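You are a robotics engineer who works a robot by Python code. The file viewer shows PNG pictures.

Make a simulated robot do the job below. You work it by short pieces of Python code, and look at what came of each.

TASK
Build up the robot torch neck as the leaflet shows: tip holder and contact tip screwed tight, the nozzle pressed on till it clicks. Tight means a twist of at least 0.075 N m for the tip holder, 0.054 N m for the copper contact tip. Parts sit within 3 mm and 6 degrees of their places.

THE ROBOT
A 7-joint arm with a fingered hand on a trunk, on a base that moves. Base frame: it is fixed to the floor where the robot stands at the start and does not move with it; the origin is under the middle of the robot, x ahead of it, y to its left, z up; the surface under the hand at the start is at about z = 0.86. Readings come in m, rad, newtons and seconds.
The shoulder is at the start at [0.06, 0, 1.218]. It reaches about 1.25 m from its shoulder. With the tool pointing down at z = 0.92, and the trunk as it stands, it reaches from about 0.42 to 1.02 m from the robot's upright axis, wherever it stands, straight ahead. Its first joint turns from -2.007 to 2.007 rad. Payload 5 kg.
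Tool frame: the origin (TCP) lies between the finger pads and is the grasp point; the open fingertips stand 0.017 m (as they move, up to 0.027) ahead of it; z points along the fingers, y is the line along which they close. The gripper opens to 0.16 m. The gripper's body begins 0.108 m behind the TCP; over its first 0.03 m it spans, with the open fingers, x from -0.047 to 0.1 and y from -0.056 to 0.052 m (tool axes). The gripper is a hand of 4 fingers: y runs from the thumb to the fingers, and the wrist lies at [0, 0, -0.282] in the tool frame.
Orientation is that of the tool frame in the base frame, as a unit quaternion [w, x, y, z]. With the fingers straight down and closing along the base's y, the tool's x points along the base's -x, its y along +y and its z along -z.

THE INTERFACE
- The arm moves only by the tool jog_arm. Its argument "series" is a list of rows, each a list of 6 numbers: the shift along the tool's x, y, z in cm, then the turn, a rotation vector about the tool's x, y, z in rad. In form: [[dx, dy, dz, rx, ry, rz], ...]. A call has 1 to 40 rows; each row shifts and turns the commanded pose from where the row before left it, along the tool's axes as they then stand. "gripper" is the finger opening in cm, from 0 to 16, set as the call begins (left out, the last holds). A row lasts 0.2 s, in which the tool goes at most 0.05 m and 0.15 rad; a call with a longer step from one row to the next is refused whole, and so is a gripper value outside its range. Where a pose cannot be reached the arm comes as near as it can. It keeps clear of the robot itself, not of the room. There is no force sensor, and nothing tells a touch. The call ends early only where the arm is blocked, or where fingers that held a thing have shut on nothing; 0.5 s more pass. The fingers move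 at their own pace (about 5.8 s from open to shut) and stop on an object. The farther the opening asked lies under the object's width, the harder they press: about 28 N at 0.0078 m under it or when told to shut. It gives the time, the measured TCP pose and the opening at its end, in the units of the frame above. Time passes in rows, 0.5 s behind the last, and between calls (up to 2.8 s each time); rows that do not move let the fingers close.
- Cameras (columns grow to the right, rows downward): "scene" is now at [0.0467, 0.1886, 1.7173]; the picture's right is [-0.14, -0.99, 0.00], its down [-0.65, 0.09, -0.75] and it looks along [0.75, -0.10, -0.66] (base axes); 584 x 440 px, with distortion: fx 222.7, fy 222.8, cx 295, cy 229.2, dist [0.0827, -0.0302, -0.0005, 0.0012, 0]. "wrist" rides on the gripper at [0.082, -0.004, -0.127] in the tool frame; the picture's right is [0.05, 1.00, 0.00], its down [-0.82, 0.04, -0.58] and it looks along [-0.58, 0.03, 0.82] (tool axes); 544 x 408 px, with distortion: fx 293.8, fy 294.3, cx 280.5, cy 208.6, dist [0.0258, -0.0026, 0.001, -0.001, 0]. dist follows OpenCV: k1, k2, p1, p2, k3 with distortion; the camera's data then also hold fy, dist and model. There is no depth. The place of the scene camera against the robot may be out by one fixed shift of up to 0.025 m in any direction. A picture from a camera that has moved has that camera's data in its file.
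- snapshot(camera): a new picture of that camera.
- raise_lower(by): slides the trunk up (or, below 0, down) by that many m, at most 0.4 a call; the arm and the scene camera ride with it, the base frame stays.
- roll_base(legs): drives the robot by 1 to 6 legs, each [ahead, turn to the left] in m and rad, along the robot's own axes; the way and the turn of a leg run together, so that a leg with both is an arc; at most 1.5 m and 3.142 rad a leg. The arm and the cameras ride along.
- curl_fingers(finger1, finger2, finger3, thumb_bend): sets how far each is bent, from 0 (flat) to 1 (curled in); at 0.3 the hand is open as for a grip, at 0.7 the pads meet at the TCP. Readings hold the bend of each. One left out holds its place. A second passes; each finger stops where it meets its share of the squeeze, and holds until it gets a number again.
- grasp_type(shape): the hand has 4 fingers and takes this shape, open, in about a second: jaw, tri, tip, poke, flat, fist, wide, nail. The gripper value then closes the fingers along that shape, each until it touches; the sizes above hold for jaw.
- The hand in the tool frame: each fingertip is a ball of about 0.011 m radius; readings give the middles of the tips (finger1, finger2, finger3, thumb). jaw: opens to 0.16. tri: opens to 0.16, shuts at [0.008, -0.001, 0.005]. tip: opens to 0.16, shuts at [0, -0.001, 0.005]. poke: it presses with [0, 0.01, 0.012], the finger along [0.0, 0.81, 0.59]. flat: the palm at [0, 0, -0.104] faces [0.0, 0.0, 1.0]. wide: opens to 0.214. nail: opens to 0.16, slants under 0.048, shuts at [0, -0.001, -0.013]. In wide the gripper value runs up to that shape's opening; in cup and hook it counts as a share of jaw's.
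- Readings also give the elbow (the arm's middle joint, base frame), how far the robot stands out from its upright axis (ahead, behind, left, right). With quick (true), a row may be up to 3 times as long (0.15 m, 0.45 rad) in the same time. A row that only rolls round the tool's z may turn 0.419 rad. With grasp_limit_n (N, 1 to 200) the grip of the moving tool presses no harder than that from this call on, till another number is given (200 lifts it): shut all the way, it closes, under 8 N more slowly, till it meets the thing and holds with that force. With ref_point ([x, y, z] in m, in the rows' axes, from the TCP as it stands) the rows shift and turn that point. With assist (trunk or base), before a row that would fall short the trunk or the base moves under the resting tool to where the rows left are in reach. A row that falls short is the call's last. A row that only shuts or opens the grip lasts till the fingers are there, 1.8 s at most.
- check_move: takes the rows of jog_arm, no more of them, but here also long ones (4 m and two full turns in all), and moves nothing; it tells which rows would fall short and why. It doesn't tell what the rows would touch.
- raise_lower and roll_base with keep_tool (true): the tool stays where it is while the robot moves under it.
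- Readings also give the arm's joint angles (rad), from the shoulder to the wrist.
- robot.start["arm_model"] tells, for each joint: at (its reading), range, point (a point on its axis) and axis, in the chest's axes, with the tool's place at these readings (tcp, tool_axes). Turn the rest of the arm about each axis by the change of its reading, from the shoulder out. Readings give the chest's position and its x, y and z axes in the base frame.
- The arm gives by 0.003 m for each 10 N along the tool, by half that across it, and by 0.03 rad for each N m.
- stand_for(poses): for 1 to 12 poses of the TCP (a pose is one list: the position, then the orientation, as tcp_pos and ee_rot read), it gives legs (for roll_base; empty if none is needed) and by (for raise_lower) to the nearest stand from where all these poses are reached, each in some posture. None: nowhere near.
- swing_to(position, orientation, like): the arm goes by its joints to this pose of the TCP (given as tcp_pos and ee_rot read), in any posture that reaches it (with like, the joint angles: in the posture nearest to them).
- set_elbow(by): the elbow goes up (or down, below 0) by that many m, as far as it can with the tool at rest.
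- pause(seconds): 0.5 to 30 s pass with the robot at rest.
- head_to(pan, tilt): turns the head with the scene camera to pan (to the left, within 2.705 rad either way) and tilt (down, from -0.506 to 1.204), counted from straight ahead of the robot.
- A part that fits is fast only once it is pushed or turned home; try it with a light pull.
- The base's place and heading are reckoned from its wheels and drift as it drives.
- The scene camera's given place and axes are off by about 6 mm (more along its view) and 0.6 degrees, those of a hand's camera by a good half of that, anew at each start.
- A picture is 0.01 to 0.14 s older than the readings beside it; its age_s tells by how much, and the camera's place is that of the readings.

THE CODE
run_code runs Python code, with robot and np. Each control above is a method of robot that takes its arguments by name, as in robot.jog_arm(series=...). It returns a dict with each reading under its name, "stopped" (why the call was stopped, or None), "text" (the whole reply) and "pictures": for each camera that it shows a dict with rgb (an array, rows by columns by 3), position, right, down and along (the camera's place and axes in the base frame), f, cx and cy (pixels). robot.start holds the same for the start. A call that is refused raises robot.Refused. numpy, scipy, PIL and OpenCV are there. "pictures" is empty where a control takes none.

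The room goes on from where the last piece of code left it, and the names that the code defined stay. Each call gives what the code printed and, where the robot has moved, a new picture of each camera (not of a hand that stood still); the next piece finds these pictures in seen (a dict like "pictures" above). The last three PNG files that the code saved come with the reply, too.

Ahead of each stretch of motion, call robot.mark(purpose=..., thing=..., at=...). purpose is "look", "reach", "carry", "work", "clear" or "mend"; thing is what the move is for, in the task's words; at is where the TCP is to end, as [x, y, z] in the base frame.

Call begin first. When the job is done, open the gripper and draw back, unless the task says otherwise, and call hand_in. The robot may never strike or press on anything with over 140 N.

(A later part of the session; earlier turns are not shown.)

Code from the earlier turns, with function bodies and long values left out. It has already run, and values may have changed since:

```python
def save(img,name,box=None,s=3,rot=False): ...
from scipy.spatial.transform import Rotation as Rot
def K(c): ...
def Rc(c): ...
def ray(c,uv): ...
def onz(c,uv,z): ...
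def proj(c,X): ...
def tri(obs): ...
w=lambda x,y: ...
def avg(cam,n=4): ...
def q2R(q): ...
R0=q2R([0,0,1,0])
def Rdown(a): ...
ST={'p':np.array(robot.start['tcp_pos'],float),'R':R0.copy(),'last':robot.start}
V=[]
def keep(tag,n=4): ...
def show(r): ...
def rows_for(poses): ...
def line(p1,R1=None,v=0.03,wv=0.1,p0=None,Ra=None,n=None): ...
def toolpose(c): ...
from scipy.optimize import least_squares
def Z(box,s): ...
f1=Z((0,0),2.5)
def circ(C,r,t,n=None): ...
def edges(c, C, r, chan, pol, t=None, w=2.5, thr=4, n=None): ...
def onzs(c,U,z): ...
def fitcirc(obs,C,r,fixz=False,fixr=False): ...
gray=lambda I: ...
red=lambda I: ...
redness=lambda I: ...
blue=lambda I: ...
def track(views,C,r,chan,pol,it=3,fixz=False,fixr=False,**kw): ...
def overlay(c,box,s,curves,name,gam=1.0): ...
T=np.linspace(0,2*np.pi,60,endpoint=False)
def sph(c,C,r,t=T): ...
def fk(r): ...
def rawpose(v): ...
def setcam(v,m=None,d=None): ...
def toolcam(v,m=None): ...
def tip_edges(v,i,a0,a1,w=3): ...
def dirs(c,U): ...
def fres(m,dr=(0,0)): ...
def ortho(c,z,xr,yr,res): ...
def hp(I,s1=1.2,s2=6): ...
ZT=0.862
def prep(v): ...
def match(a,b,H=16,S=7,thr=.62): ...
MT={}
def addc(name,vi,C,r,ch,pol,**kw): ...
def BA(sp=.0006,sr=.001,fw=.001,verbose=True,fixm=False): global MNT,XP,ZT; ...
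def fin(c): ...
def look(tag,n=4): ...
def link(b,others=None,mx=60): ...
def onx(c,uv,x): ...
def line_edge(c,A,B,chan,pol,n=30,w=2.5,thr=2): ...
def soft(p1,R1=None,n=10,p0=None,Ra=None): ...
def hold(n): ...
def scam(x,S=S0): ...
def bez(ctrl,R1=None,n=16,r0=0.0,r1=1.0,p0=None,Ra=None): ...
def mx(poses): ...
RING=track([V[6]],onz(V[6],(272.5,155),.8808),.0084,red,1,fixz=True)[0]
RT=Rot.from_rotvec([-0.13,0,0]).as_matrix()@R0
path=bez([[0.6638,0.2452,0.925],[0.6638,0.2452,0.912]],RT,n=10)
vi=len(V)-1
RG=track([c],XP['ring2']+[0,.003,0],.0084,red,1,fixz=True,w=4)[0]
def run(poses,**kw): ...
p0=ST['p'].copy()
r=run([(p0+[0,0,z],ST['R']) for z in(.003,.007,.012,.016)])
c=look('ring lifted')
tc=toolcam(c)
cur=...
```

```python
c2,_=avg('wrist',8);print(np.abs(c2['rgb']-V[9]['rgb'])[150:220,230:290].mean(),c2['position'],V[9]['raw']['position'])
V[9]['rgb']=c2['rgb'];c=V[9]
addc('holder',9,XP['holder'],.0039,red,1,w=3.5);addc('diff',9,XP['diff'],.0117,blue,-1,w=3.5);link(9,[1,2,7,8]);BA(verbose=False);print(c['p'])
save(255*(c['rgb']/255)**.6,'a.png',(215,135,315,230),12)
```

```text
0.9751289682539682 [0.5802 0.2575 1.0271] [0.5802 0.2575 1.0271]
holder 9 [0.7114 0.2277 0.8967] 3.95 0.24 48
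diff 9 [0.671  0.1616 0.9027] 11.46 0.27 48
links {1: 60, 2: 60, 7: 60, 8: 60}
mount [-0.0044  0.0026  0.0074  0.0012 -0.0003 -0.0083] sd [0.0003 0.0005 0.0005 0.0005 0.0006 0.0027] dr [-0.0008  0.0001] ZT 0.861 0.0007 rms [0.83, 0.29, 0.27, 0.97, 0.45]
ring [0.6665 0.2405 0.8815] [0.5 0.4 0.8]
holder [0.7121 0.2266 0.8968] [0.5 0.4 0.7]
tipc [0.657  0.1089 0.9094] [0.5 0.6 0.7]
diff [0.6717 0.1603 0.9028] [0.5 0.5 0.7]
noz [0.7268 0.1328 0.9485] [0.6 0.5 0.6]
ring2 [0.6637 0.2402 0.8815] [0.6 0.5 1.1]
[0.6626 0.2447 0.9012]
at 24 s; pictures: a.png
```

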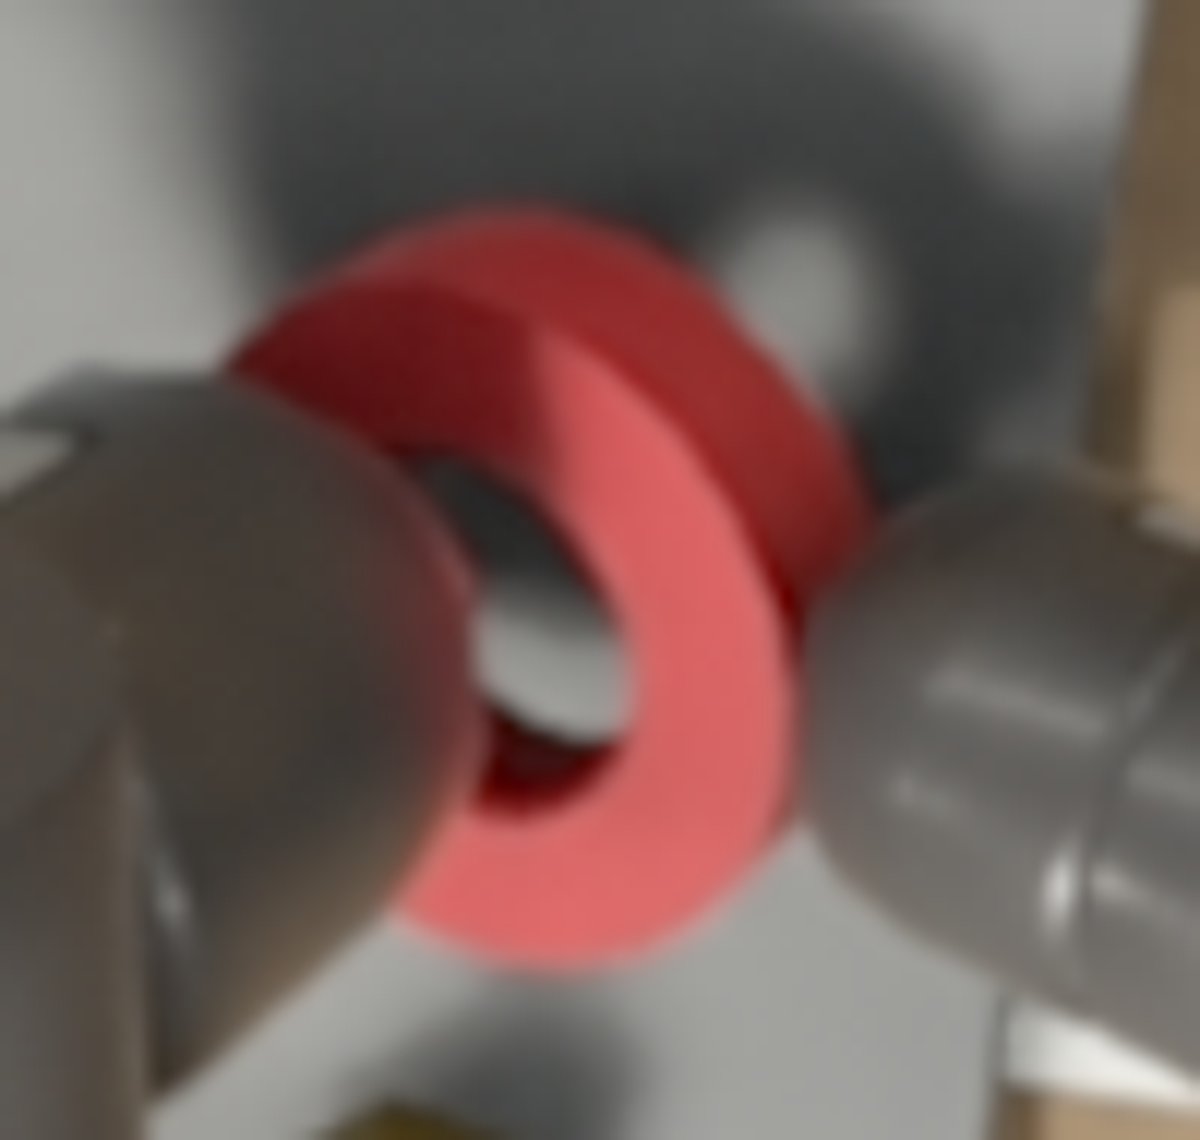

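```python
z9=Z((215,135),12)
top=[(330,295),(430,283),(540,320),(660,410),(750,540),(795,700),(770,850),(680,940),(560,972),(410,920)]
inn=[(420,452),(520,490),(600,580),(635,690),(600,790),(520,820)]
bot=[(400,232),(520,205),(640,238),(740,320),(830,430),(875,520)]
binn=[(490,695),(540,728),(600,742)]
TT=np.linspace(0,2*np.pi,720)
def cd(c,C,r,n,U):
    d=dirs(c,U);o=c['position'];X=o+d*(((C-o)@n)/(d@n))[:,None];return (np.linalg.norm(X-C,axis=1)-r)*1e3
def res(x):
    n=np.array([x[3],x[4],1.]);n/=np.linalg.norm(n);C=x[:3];g=lambda L:[z9(*u) for u in L]
    return np.r_[cd(c,C,.0162,n,g(top)),cd(c,C,.0084,n,g(inn)),cd(c,C-n*.008,.0162,n,g(bot)),cd(c,C-n*.008,.0084,n,g(binn))]
f=least_squares(res,[.664,.236,.89,0,-.6],x_scale=[1e-3]*3+[.1,.1]);x=f.x;n=np.array([x[3],x[4],1.]);n/=np.linalg.norm(n)
print(x,n,np.degrees(np.arccos(n[2])),f.fun.std());B=circ(x[:3]-n*.008,.016,TT,n);print('lowest',B[B[:,2].argmin()])
for i,(a,b) in[(1,(100,230)),(3,(-35,70))]:
    t=c['p']+c['Rt']@c['tips'][i];d=t-x[:3];print(i,t,'axial',d@n,'radial',np.linalg.norm(d-n*(d@n)))
```

```text
[ 0.6635  0.2328  0.8925 -0.0236 -0.3926] [-0.022  -0.3654  0.9306] 21.470712059906077 0.26407502008834255
lowest [0.6628 0.2208 0.8792]
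1 [0.6625 0.2568 0.8966] axial -0.004953503245885237 radial 0.0239121478514199
3 [0.6626 0.2207 0.8997] axial 0.01116727573170914 radial 0.008581045002073235
at 24 s; pictures: none, as the robot has not moved
```

```python
def nrm(a,b): n=np.array([a,b,1.]);return n/np.linalg.norm(n)
def visible(c,U,marg=2.0):
    tc=toolcam(c);d=dirs(tc,U);ok=np.ones(len(U),bool)
    for i,rr in((1,.011),(3,.013)):
        ok&=np.linalg.norm(np.cross(d,c['tips'][i]-tc['position']),axis=1)>rr+marg*.0005
    return ok
rat=lambda I:100*I[...,0]/(I.sum(-1)+20)
for it in range(4):
    n=nrm(*x[3:5]);C=x[:3];d=C-c['position'];a=np.arctan2(d[1]-n[1]*(d@n),d[0]-n[0]*(d@n))
    far=a+np.linspace(-1.3,1.3,30);near=far+np.pi
    E=[(0,.0162,edges(c,C,.0162,redness,-1,far,n=n,w=2)),(0,.0162,edges(c,C,.0162,red,-1,near,n=n,w=2,thr=10)),(0,.0084,edges(c,C,.0084,red,1,n=n,w=2,thr=10)),(.008,.0162,edges(c,C-n*.008,.0162,redness,-1,near,n=n,w=2)),(.008,.0084,edges(c,C-n*.008,.0084,lambda I:I[...,1],-1,far[6:-6],n=n,w=2,thr=10))]
    E=[(h,rr,U[visible(c,U)]) for h,rr,U in E]
    f=least_squares(lambda x:np.concatenate([cd(c,x[:3]-nrm(*x[3:5])*h,rr,nrm(*x[3:5]),U) for h,rr,U in E]),x,x_scale=[1e-3]*3+[.1,.1]);x=f.x
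n=nrm(*x[3:5]);print(x,np.degrees(np.arccos(n[2])),f.fun.std(),np.sqrt(np.diag(np.linalg.inv(f.jac.T@f.jac)))*.3);B=circ(x[:3]-n*.008,.016,TT,n);print('lowest',B[B[:,2].argmin()])
overlay(c,(205,125,325,240),10,[(proj(c,circ(x[:3]-n*h,rr,T,n)),'cyan') for h in(0,.008) for rr in(.0162,.0084)]+[(U,'yellow') for _,_,U in E],'a.png',.6)
s1,_=avg('scene',8);save(s1['rgb'],'b.png',(235,245,305,300),16)
```

```text
[ 0.6639  0.2325  0.8914 -0.0406 -0.4315] 23.43003884745995 0.21735689235683633 [0.0003 0.0001 0.0005 0.0085 0.0161]
lowest [0.6629 0.2211 0.8777]
at 24 s; pictures: a.png, b.png
```

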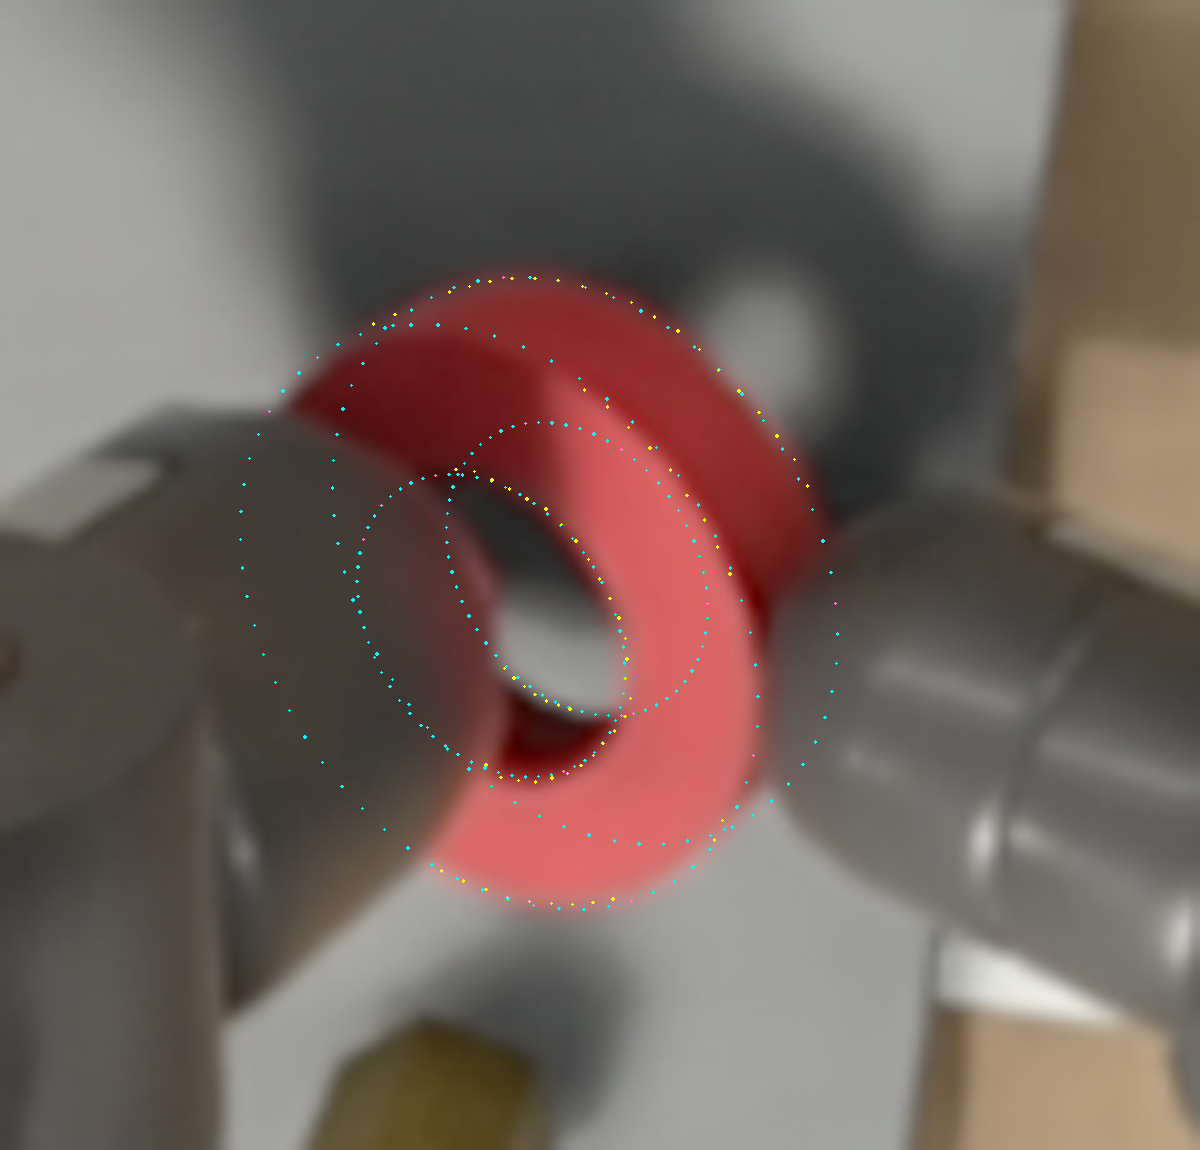

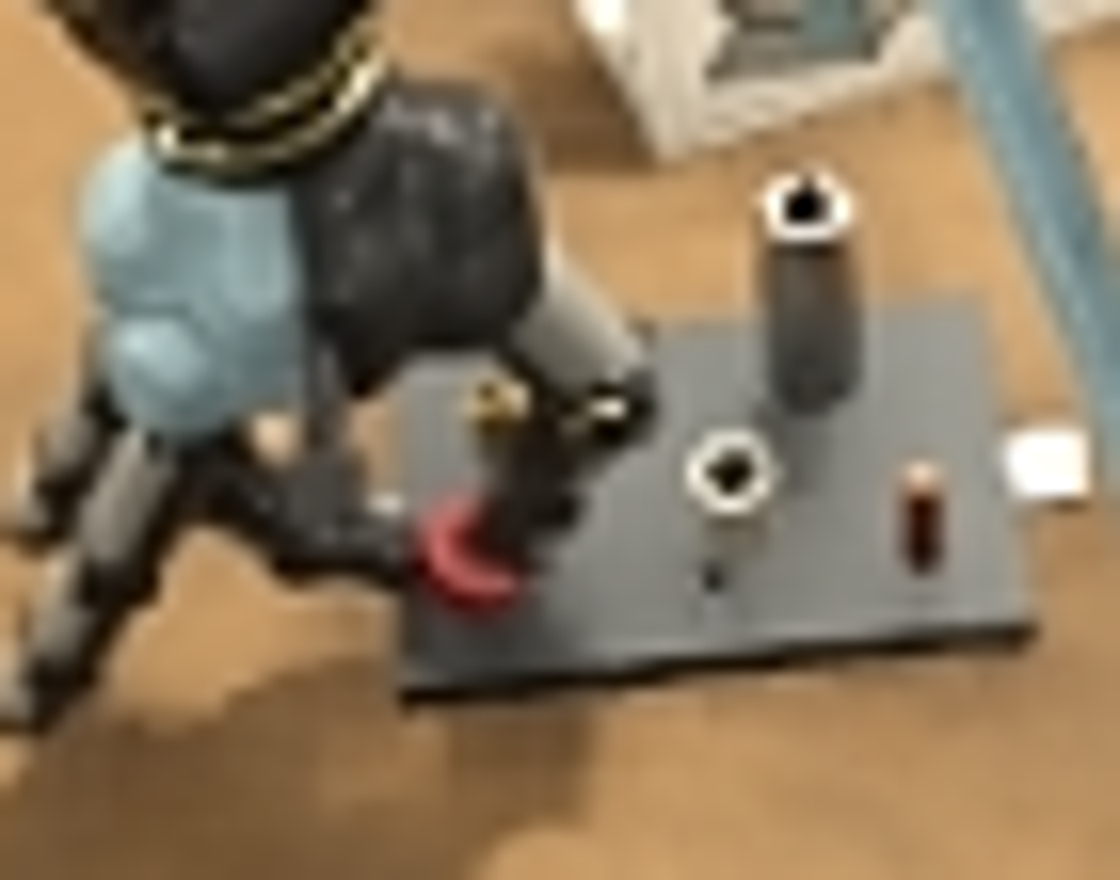

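```python
robot.mark(purpose='mend',thing='red insulating ring',at=[0.6638,0.2452,0.8995])
r=run(line(ST['p']+[0,0,-0.002],n=3),gripper=4.4)
c=look('ring let down');vi=len(V)-1
addc('holder',vi,XP['holder'],.0039,red,1,w=3.5);link(vi,[2,7,9]);BA(verbose=False);print(c['p'],c['p']-ST['p'])
def redblob(c,box=(150,60,400,330)):
    I=c['rgb'];m=(I[...,0]>1.6*I[...,1])&(I[...,0]>170)&(I[...,2]>.75*I[...,1]);mm=np.zeros_like(m);mm[box[1]:box[3],box[0]:box[2]]=1
    yy,xx=np.nonzero(m&mm);return xx.mean(),yy.mean()
o=track([c],onz(c,redblob(c),.8812),.0084,red,1,fixz=True,w=4);RING=o[0];print(o[:3])
overlay(c,(130,90,410,290),5,[(proj(c,circ(RING+[0,0,-d],.016,T)),'cyan') for d in(0,.008)],'a.png',.55)
for v,u in[(7,(130+911/5-.5,110+85/5-.5)),(8,(130+899/5-.5,110+116/5-.5)),(9,(130+907/5-.5,110+71/5-.5)),(2,f1(794,267))]:print(onz(V[v],u,.873))
```

```text
t 25.5 tcp [0.6625 0.2465 0.8986] cmd [0.6638 0.2452 0.8994] err mm [-1.3  1.3 -0.8] rot err [-0.0001  0.0062  0.0036] w 0.0454 stop None
  tips [-0.0001, 0.0324, 0.0065] [-0.0003, -0.0346, 0.0045] q [-0.33, 0.785, 0.143, 1.792, -0.358, 0.661, -0.846]
view 10 ring let down
 cam-derived tcp [0.6629 0.2467 0.8989] minus cmd mm [-0.9  1.5 -0.5] rot [0.0009 0.0053 0.0039]
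holder 10 [0.7114 0.2283 0.8968] 3.97 0.24 48
links {2: 60, 7: 60, 9: 60}
mount [-0.0043  0.0026  0.0074  0.0012 -0.0003 -0.0082] sd [0.0003 0.0005 0.0005 0.0005 0.0006 0.0026] dr [-0.0008  0.0001] ZT 0.861 0.0007 rms [0.8, 0.3, 0.27, 0.99, 0.44]
ring [0.6664 0.2405 0.8814] [0.4 0.4 0.8]
holder [0.712  0.2267 0.8967] [0.5 0.4 0.7]
tipc [0.657  0.109  0.9094] [0.5 0.6 0.7]
diff [0.6717 0.1604 0.9027] [0.5 0.5 0.7]
noz [0.7268 0.1329 0.9485] [0.6 0.5 0.6]
ring2 [0.6636 0.2403 0.8815] [0.6 0.5 1.1]
[0.6631 0.2454 0.8993] [-0.0007  0.0002 -0.0001]
(array([0.667 , 0.2359, 0.8812]), np.float64(0.00852242746937183), np.float64(0.21444254097201843))
[0.6341 0.2581 0.873 ]
[0.6338 0.2581 0.873 ]
[0.6337 0.2579 0.873 ]
[0.634  0.2581 0.873 ]
at 26 s; pictures: scene, wrist, a.png
```

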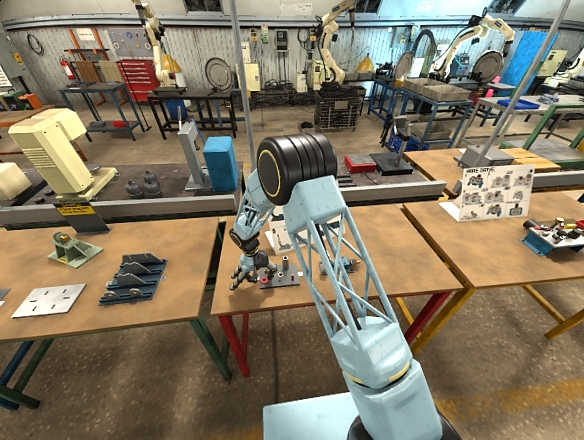

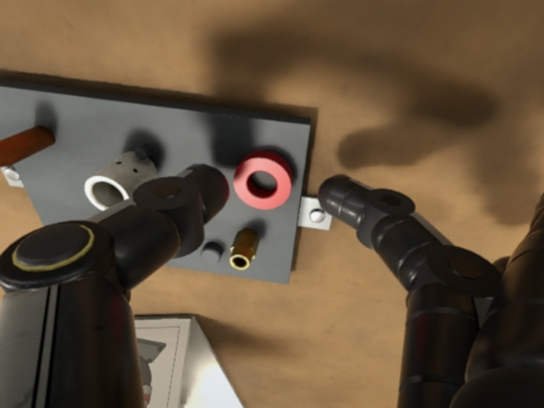

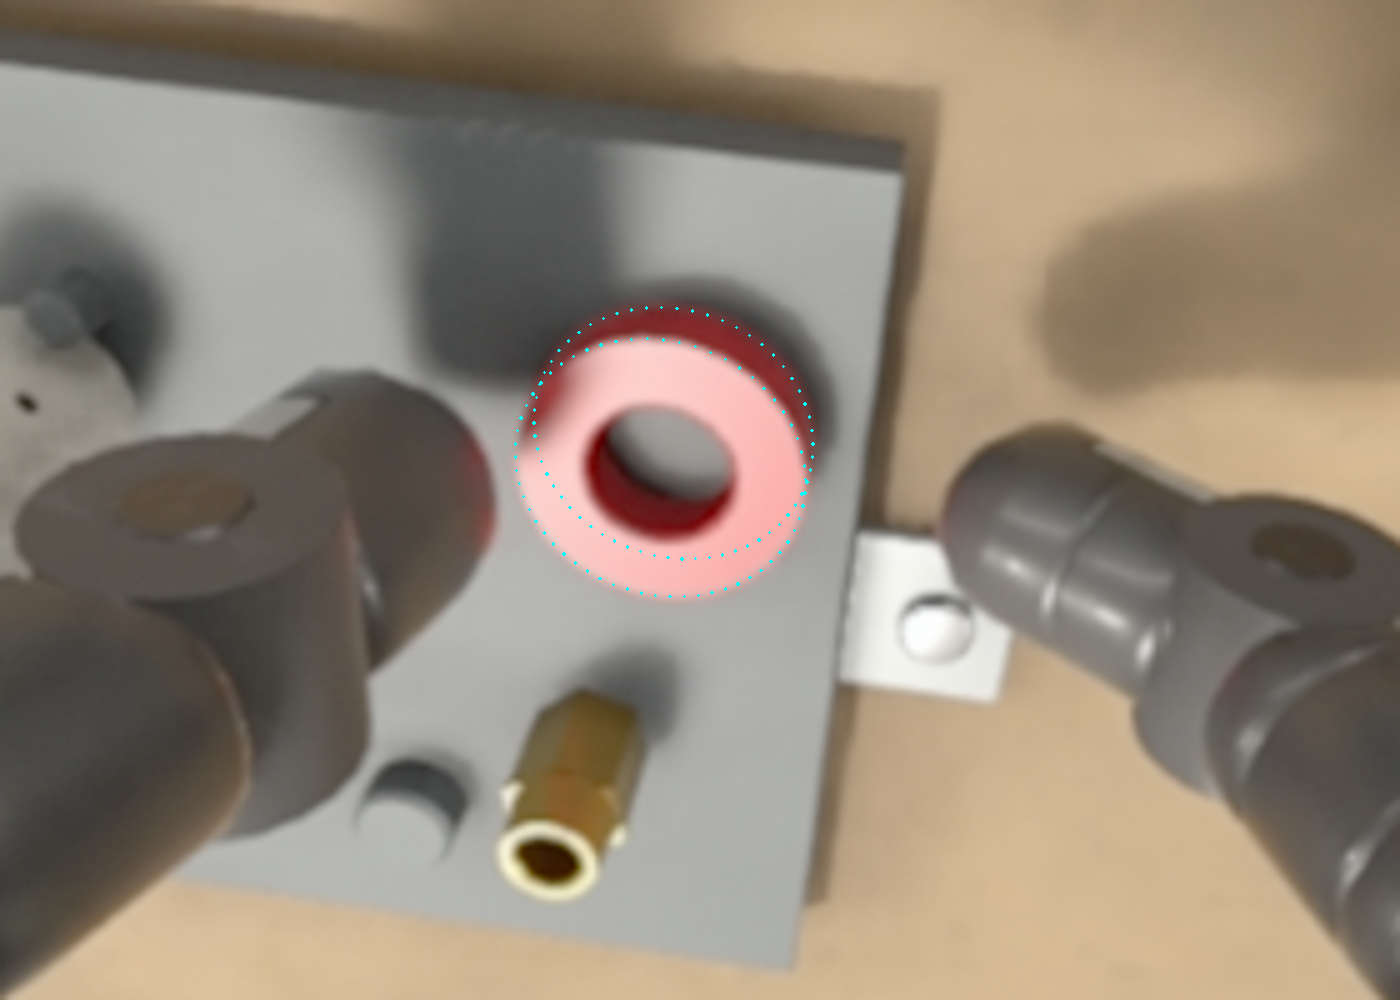

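```python
ST['R']=Rot.from_rotvec([0,0.002,0.002]).as_matrix()@RT;ST['p']=ST['p']+[-.0004,0,0]
R45=Rdown(0.80);fo=R45@np.array([0,.0328,0])
pA=np.array([RING[0],RING[1],0.8948])-fo;pB=np.array([.6410,.2507,0.8948])-fo
robot.mark(purpose='mend',thing='red insulating ring',at=[float(x) for x in pB])
path=bez([ST['p']+[0,0,.018],pA+[0,0,.025],pA+[0,0,.012],pA],R45,n=13,r1=.75);print(mx(path))
print([round(float(min((p+R@np.array([0,.0328,.0063]))[2]-.011,(p+R@np.array([0,-.035,.004]))[2]-.013)),4) for p,R in path])
r=run(path)
c=look('finger in ring');vi=len(V)-1;tc=toolcam(c)
link(vi,[1,3,4,6,10]);BA(verbose=False);print(c['p'],c['p']-ST['p'],'finger',c['p']+c['Rt']@c['tips'][1])
overlay(c,(150,100,430,300),5,[(proj(c,circ(RING+[0,0,-d],.016,T)),'cyan') for d in(0,.008)],'a.png',.55)
```

```text
(13, np.float64(0.7398107726362676), np.float64(0.10351833375181013))
[0.8793, 0.8827, 0.887, 0.891, 0.8938, 0.8948, 0.8939, 0.8913, 0.8877, 0.8839, 0.8806, 0.8783, 0.8775]
t 28.3 tcp [0.6426 0.213  0.8945] cmd [0.6434 0.213  0.8948] err mm [-0.8 -0.  -0.3] rot err [0.0026 0.0011 0.0033] w 0.0454 stop None
  tips [-0.0001, 0.0324, 0.0065] [-0.0003, -0.0346, 0.0045] q [-0.309, 0.73, 0.051, 1.92, -0.065, 0.494, -0.368]
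view 11 finger in ring
 cam-derived tcp [0.641  0.2127 0.8941] minus cmd mm [-2.4 -0.3 -0.7] rot [0.0034 0.001  0.004 ]
links {1: 11, 3: 17, 4: 7, 6: 9, 10: 4}
mount [-0.0043  0.0027  0.0073  0.001  -0.0003 -0.0079] sd [0.0003 0.0005 0.0005 0.0005 0.0005 0.0026] dr [-0.0009  0.0001] ZT 0.8612 0.0007 rms [1.0, 0.29, 0.28, 1.06, 0.44]
ring [0.6662 0.2406 0.8817] [0.5 0.4 0.8]
holder [0.7117 0.2268 0.897 ] [0.5 0.4 0.7]
tipc [0.6567 0.1092 0.9096] [0.5 0.6 0.7]
diff [0.6714 0.1605 0.9029] [0.5 0.5 0.7]
noz [0.7264 0.133  0.9486] [0.6 0.6 0.6]
ring2 [0.6634 0.2403 0.8818] [0.6 0.5 1.1]
[0.6425 0.2135 0.8943] [-0.001   0.0004 -0.0005] finger [0.6657 0.2361 0.8879]
at 28 s; pictures: scene, wrist, a.png
```

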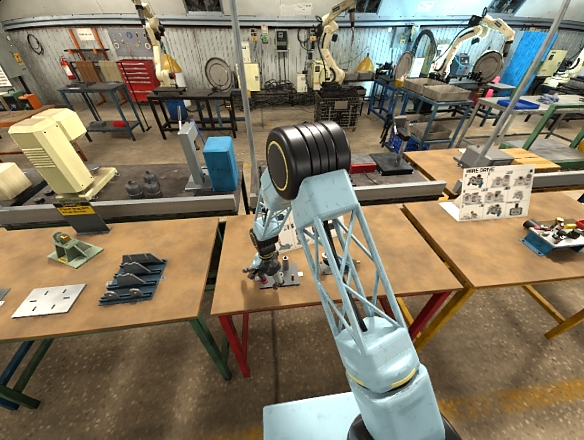

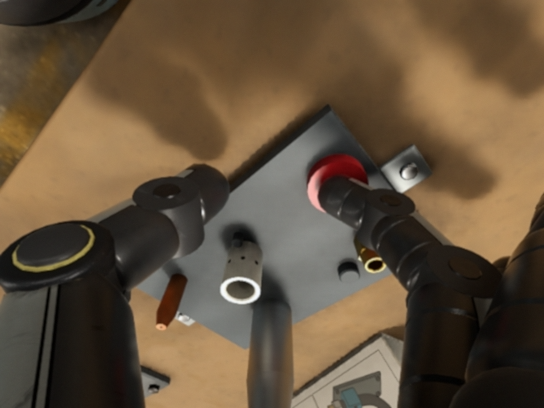

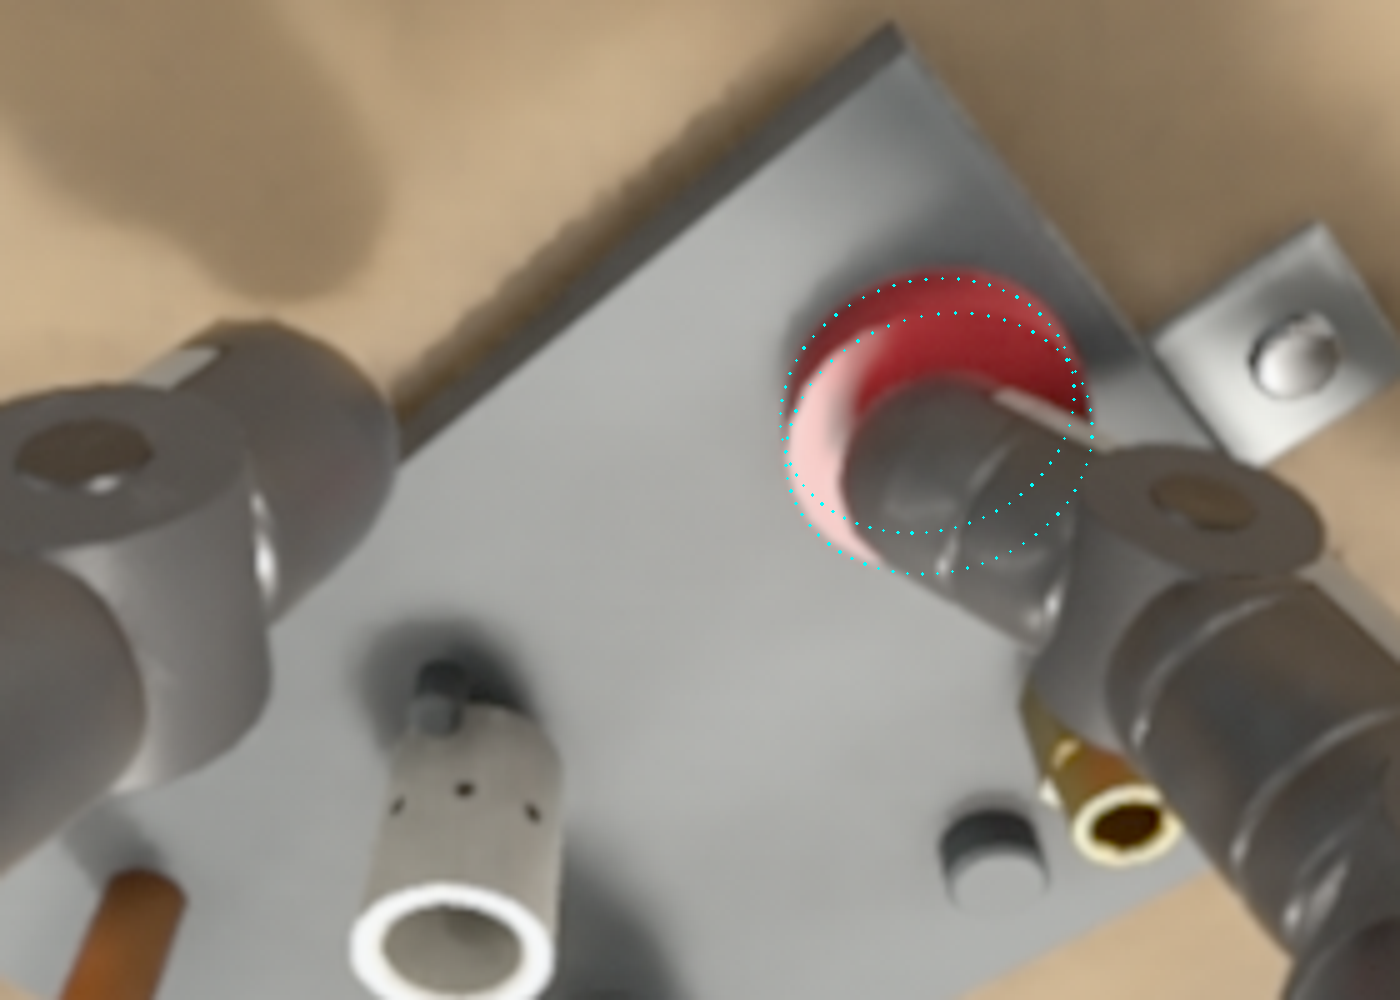

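```python
r=run(soft(ST['p']+[-.0243,.0143,0.0002],n=9))
c=look('ring at corner');vi=len(V)-1;tc=toolcam(c)
for k in(11,12):
    addc('diff',k,XP['diff'],.0116,blue,-1,w=4,thr=15);addc('tipc',k,XP['tipc'],.003,gray,-1,w=3)
addc('holder',11,XP['holder'],.0039,red,1,w=3.5)
link(vi,[1,3,4,6,11]);BA(verbose=False);print(c['p'],c['p']-ST['p'],'finger',c['p']+c['Rt']@c['tips'][1])
overlay(c,(150,100,430,300),5,[(proj(c,circ([.641,.2507,.8815-d],.016,T)),'cyan') for d in(0,.008)]+[(proj(c,[.6338,.258,.873]),'yellow')],'a.png',.55)
```

```text
t 30.5 tcp [0.6197 0.227  0.8929] cmd [0.6191 0.2273 0.895 ] err mm [ 0.6 -0.3 -2.1] rot err [0.0045 0.0003 0.0033] w 0.0446 stop None
  tips [0.0003, 0.0315, 0.0068] [-0.0003, -0.0346, 0.0045] q [-0.346, 0.71, 0.049, 1.967, -0.063, 0.466, -0.335]
view 12 ring at corner
 cam-derived tcp [0.6188 0.2275 0.8944] minus cmd mm [-0.3  0.1 -0.6] rot [0.0028 0.0001 0.003 ]
diff 11 [0.6713 0.1606 0.9029] 11.53 0.14 48
tipc 11 [0.6566 0.109  0.9096] 3.07 0.3 48
diff 12 [0.671  0.1609 0.9029] 11.58 0.13 48
tipc 12 [0.6563 0.1091 0.9096] 2.87 0.97 39
holder 11 [0.7116 0.2264 0.897 ] 3.98 0.25 48
links {1: 11, 3: 16, 4: 7, 6: 9, 11: 23}
mount [-0.0043  0.0028  0.0074  0.0008 -0.0003 -0.0075] sd [0.0003 0.0005 0.0005 0.0005 0.0005 0.0025] dr [-0.0009  0.0002] ZT 0.8613 0.0007 rms [1.06, 0.37, 0.28, 1.06, 0.44]
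ring [0.6661 0.2407 0.8818] [0.4 0.4 0.8]
holder [0.7116 0.2268 0.897 ] [0.6 0.4 0.7]
tipc [0.6565 0.1095 0.9098] [0.5 0.7 0.7]
diff [0.6714 0.1607 0.9029] [0.5 0.5 0.7]
noz [0.7262 0.1332 0.9486] [0.6 0.6 0.6]
ring2 [0.6633 0.2404 0.8818] [0.6 0.4 1.1]
[0.6191 0.2273 0.8945] [-0.     -0.     -0.0005] finger [0.6414 0.2496 0.8878]
at 30 s; pictures: scene, wrist, a.png
```

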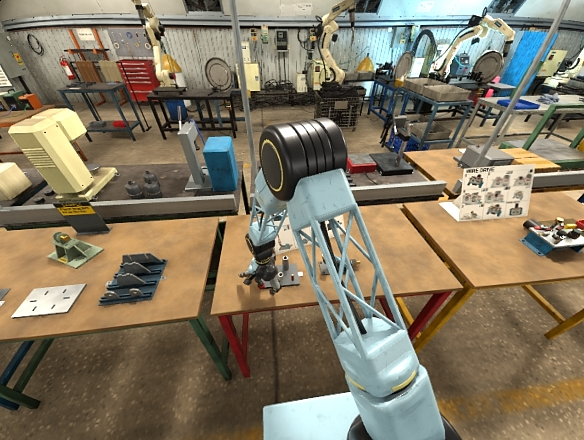

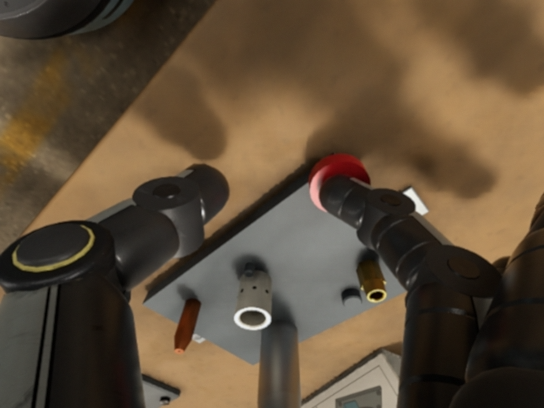

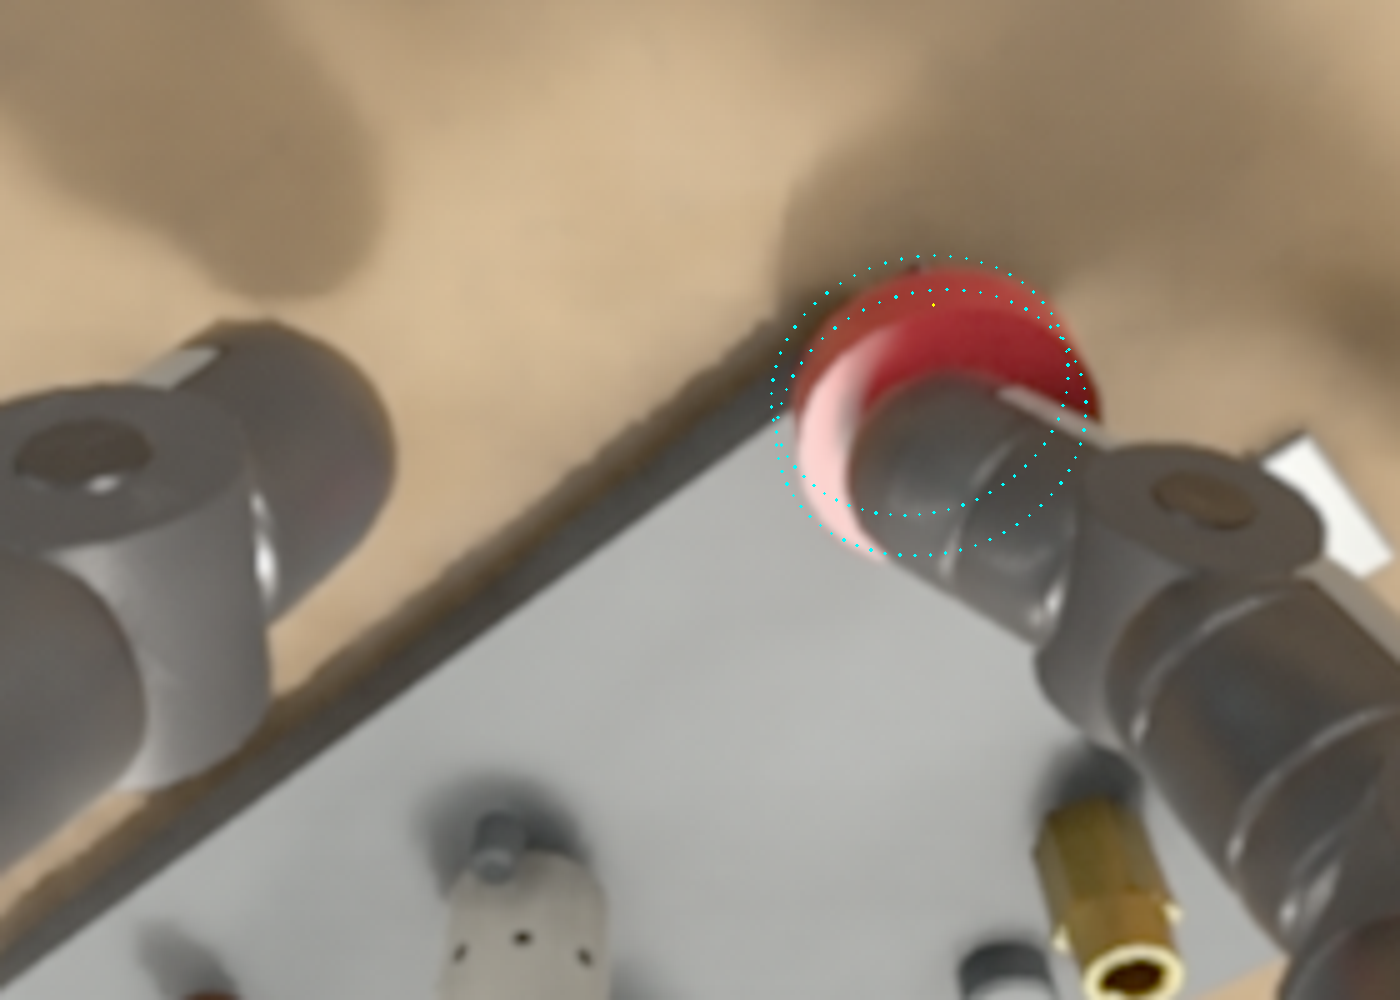

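```python
C=np.array([.6433,.251,.8815]);d=C-c['position'];a=np.arctan2(d[1],d[0])
for it in range(3):
    U1=edges(c,C-[0,0,.008],.0162,redness,-1,a+np.pi+np.linspace(-1.3,1.3,30),w=3)
    U2=edges(c,C,.0162,redness,-1,a-np.linspace(.6,1.4,10),w=3)
    f=least_squares(lambda x:np.r_[np.linalg.norm(onzs(c,U1,.8735)[:,:2]-x,axis=1),np.linalg.norm(onzs(c,U2,.8815)[:,:2]-x,axis=1)]-.0162,C[:2],x_scale=1e-3);C[:2]=f.x
print(C,f.fun.std(),len(U1),len(U2))
print(onzs(c,line_edge(c,[.633,.19,.8733],[.6336,.228,.8733],gray,0,n=6,w=3),.8733))
print(onzs(c,line_edge(c,[.735,.2565,.8733],[.748,.2563,.8733],redness,0,n=4,w=3),.8733))
zz=Z((150,100),5);print(onz(V[11],zz(908,52),.8733))
```

```text
[0.6439 0.2513 0.8815] 0.00015641106119023383 30 8
[[0.6327 0.1901 0.8733]
 [0.6328 0.1977 0.8733]
 [0.6329 0.2053 0.8733]
 [0.6331 0.2129 0.8733]
 [0.6332 0.2205 0.8733]
 [0.6333 0.2281 0.8733]]
Traceback (most recent call last):
  File "code31", line 9, in <module>
    print(onzs(c,line_edge(c,[.735,.2565,.8733],[.748,.2563,.8733],redness,0,n=4,w=3),.8733))
          ~~~~^^^^^^^^^^^^^^^^^^^^^^^^^^^^^^^^^^^^^^^^^^^^^^^^^^^^^^^^^^^^^^^^^^^^^^^^^^^^^^
  File "code6", line 31, in onzs
    p=cv2.undistortPoints(np.array(U,float).reshape(-1,1,2),K(c),np.array(c['dist'],float))[:,0]
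      ~~~~~~~~~~~~~~~~~~~^^^^^^^^^^^^^^^^^^^^^^^^^^^^^^^^^^^^^^^^^^^^^^^^^^^^^^^^^^^^^^^^^^
cv2.error: OpenCV(4.12.0) /io/opencv/modules/calib3d/src/undistort.dispatch.cpp:347: error: (-215:Assertion failed) CV_IS_MAT(_src) && CV_IS_MAT(_dst) && (_src->rows == 1 || _src->cols == 1) && (_dst->rows == 1 || _dst->cols == 1) && _src->cols + _src->rows - 1 == _dst->rows + _dst->cols - 1 && (CV_MAT_TYPE(_src->type) == CV_32FC2 || CV_MAT_TYPE(_src->type) == CV_64FC2) && (CV_MAT_TYPE(_dst->type) == CV_32FC2 || CV_MAT_TYPE(_dst->type) == CV_64FC2) in function 'cvUndistortPointsInternal'
at 30 s; pictures: none, as the robot has not moved
```

```python
p1=ST['p']+[-.0032,0,0];pg=np.array([.6412,.2515,0.8825])
robot.mark(purpose='mend',thing='red insulating ring',at=[float(x) for x in pg])
path=line(p1,n=2)+[(p1,ST['R'])]+[(p1+[0,0,z],ST['R']) for z in(.003,.008)]
C_=np.array([p1+[0,0,.008],p1+[0,0,.016],[pg[0],pg[1],.912],[pg[0],pg[1],.897]])
path+=[((1-s)**3*C_[0]+3*s*(1-s)**2*C_[1]+3*s*s*(1-s)*C_[2]+s**3*C_[3],ST['R']) for s in(.2,.4,.6,.78,.92,1)]
r=run(path)
c=look('over ring at corner');vi=len(V)-1;tc=toolcam(c)
addc('holder',vi,XP['holder'],.0039,red,1,w=3.5);link(vi,[3,4,6,11,12]);BA(verbose=False);print(c['p'],c['p']-ST['p'])
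o=track([c],[.641,.2513,.8815],.0084,red,1,fixz=True,w=5);RING=o[0];print(o[:3],'in tool',c['Rt'].T@(RING-c['p']))
overlay(c,(130,90,410,290),5,[(proj(c,circ(RING+[0,0,-d],.016,T)),'cyan') for d in(0,.008)]+[(proj(c,[.6338,.258,.873]),'yellow')],'a.png',.55)
```

```text
t 33.1 tcp [0.6409 0.2521 0.8963] cmd [0.6412 0.2515 0.897 ] err mm [-0.3  0.6 -0.7] rot err [0.0026 0.0011 0.0033] w 0.0446 stop None
  tips [0.0002, 0.0336, 0.0073] [-0.0003, -0.0346, 0.0045] q [-0.37, 0.742, 0.051, 1.883, -0.061, 0.52, -0.314]
view 13 over ring at corner
 cam-derived tcp [0.6413 0.2519 0.8968] minus cmd mm [ 0.1  0.4 -0.2] rot [0.0018 0.0017 0.0041]
holder 13 [0.7113 0.227  0.897 ] 3.92 0.22 48
links {3: 29, 4: 17, 6: 21, 11: 17, 12: 18}
mount [-0.0044  0.0028  0.0074  0.0007 -0.0001 -0.0071] sd [0.0003 0.0005 0.0005 0.0005 0.0005 0.0025] dr [-0.0009  0.0002] ZT 0.8617 0.0008 rms [1.16, 0.36, 0.28, 1.12, 0.43]
ring [0.666  0.2407 0.882 ] [0.5 0.4 0.8]
holder [0.7113 0.2269 0.8973] [0.6 0.4 0.7]
tipc [0.6563 0.1099 0.91  ] [0.5 0.8 0.7]
diff [0.6712 0.1609 0.9031] [0.5 0.6 0.7]
noz [0.7259 0.1335 0.9487] [0.7 0.7 0.6]
ring2 [0.6632 0.2404 0.8821] [0.6 0.4 1.2]
[0.6411 0.2519 0.897 ] [-0.0001  0.0004  0.    ]
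(array([0.6394, 0.251 , 0.8815]), np.float64(0.008476152556806072), np.float64(0.2557464768236667)) in tool [ 0.0006 -0.0019  0.0155]
at 33 s; pictures: scene, wrist, a.png
```

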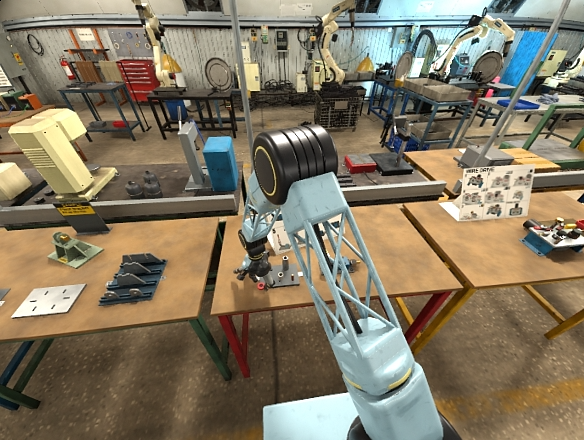

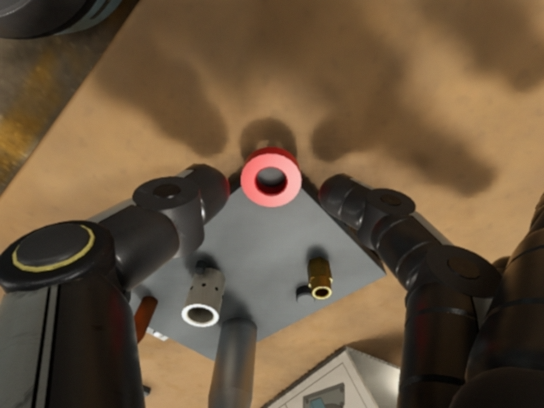

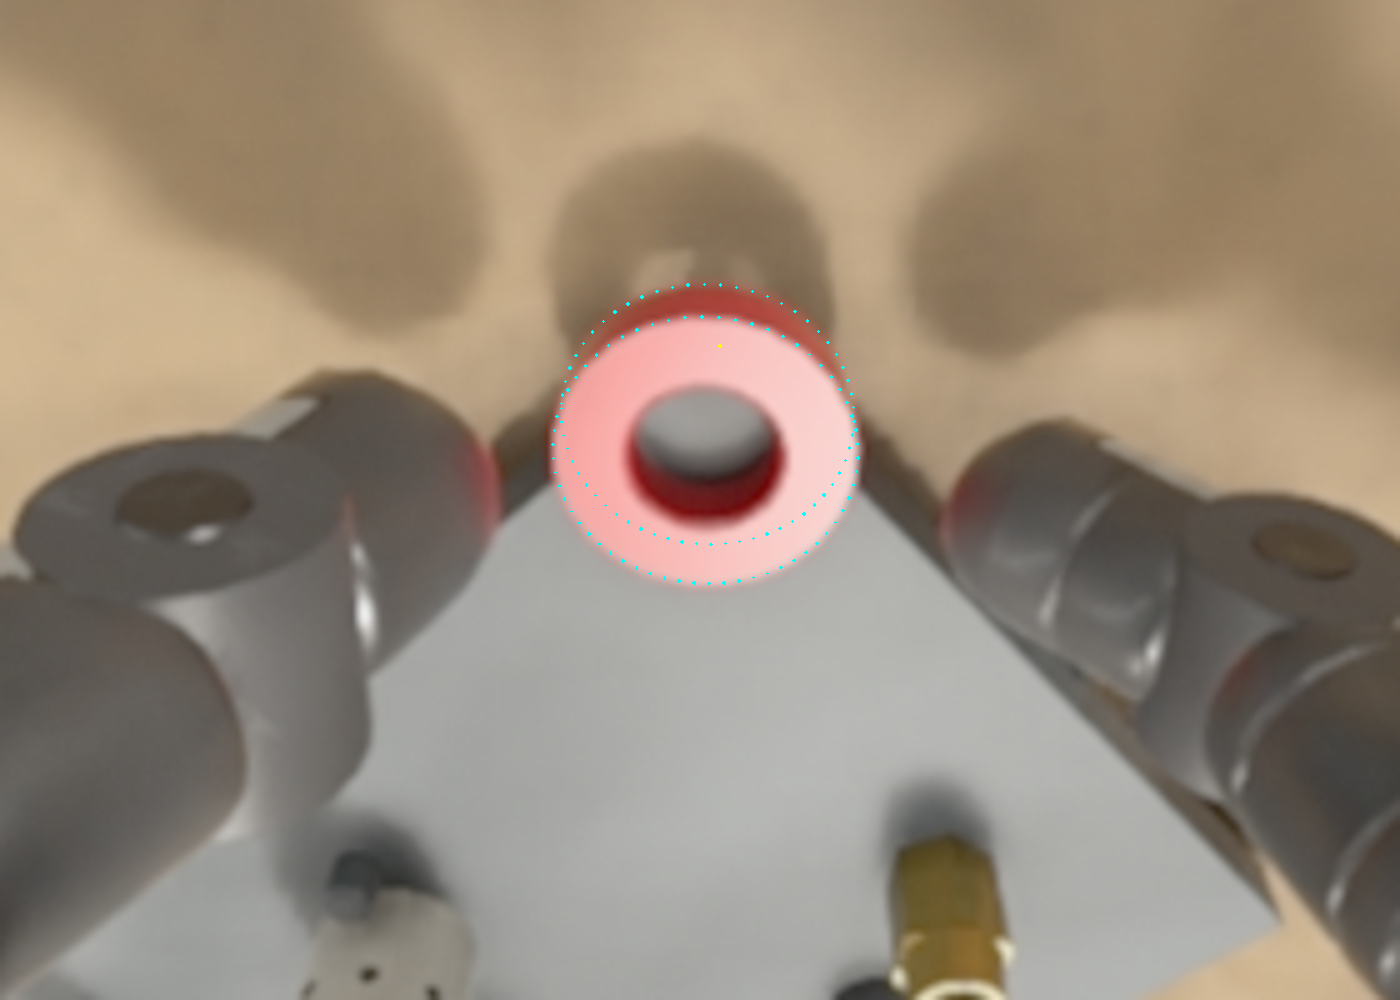

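```python
r=run(soft([.6398,.2504,.8829],n=5))
r=run(hold(1),gripper=0,grasp_limit_n=8)
c=look('ring gripped 3');vi=len(V)-1;tc=toolcam(c)
def prune(th=.001):
    for (a,b),M in list(MT.items()):
        e=np.linalg.norm((onzs(V[a],M[:,:2],ZT)-onzs(V[b],M[:,2:],ZT))[:,:2],axis=1)
        if (e<th).sum()>=3:MT[a,b]=M[e<th]
        else: del MT[a,b]
prune()
addc('holder',vi,XP['holder'],.0039,red,1,w=3.5);link(vi,[3,4,6,12,13]);BA(verbose=False);print(c['p'],c['p']-ST['p'])
o=track([c],RING,.0084,red,1,fixz=True,w=5);RG=o[0];print(o[:3],'in tool',c['Rt'].T@(RG-c['p']))
overlay(c,(130,90,410,290),5,[(proj(c,circ(RG+[0,0,-d],.016,T)),'cyan') for d in(0,.008)]+[(proj(tc,sph(tc,c['tips'][i],.011 if i<3 else .013)),'lime') for i in (1,3)],'a.png',.55)
```

```text
t 34.3 tcp [0.6394 0.251  0.8826] cmd [0.6398 0.2504 0.8829] err mm [-0.4  0.6 -0.3] rot err [0.0026 0.0011 0.0033] w 0.0446 stop None
  tips [0.0002, 0.0336, 0.0073] [-0.0003, -0.0346, 0.0045] q [-0.37, 0.763, 0.049, 1.888, -0.063, 0.494, -0.314]
t 36.0 tcp [0.6393 0.251  0.8825] cmd [0.6398 0.2504 0.8829] err mm [-0.5  0.6 -0.4] rot err [0.0026 0.0011 0.0033] w 0.0279 stop None
  tips [-0.0005, 0.0224, 0.006] [0.0002, -0.0273, 0.004] q [-0.37, 0.763, 0.049, 1.888, -0.063, 0.494, -0.314]
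view 14 ring gripped 3
 cam-derived tcp [0.6389 0.2514 0.8822] minus cmd mm [-0.9  1.  -0.7] rot [0.0016 0.0012 0.0042]
holder 14 [0.7104 0.2278 0.8973] 3.89 0.36 48
links {3: 21, 4: 13, 6: 15, 12: 12, 13: 21}
mount [-0.0042  0.0028  0.0073  0.0007 -0.0003 -0.0072] sd [0.0003 0.0005 0.0005 0.0005 0.0005 0.0024] dr [-0.001   0.0002] ZT 0.8609 0.0006 rms [0.91, 0.34, 0.28, 0.95, 0.43]
ring [0.6663 0.2407 0.8813] [0.4 0.4 0.7]
holder [0.712  0.2268 0.8966] [0.5 0.4 0.6]
tipc [0.6566 0.109  0.9095] [0.5 0.6 0.6]
diff [0.6715 0.1604 0.9025] [0.4 0.5 0.6]
noz [0.7266 0.1328 0.9484] [0.5 0.5 0.6]
ring2 [0.6635 0.2404 0.8815] [0.6 0.4 1.1]
[0.6392 0.2512 0.8825] [-0.0006  0.0008 -0.0004]
(array([0.6384, 0.2502, 0.8815]), np.float64(0.008518529748236256), np.float64(0.28139681591326005)) in tool [-0.0001 -0.0013  0.001 ]
at 36 s; pictures: scene, wrist, a.png
```

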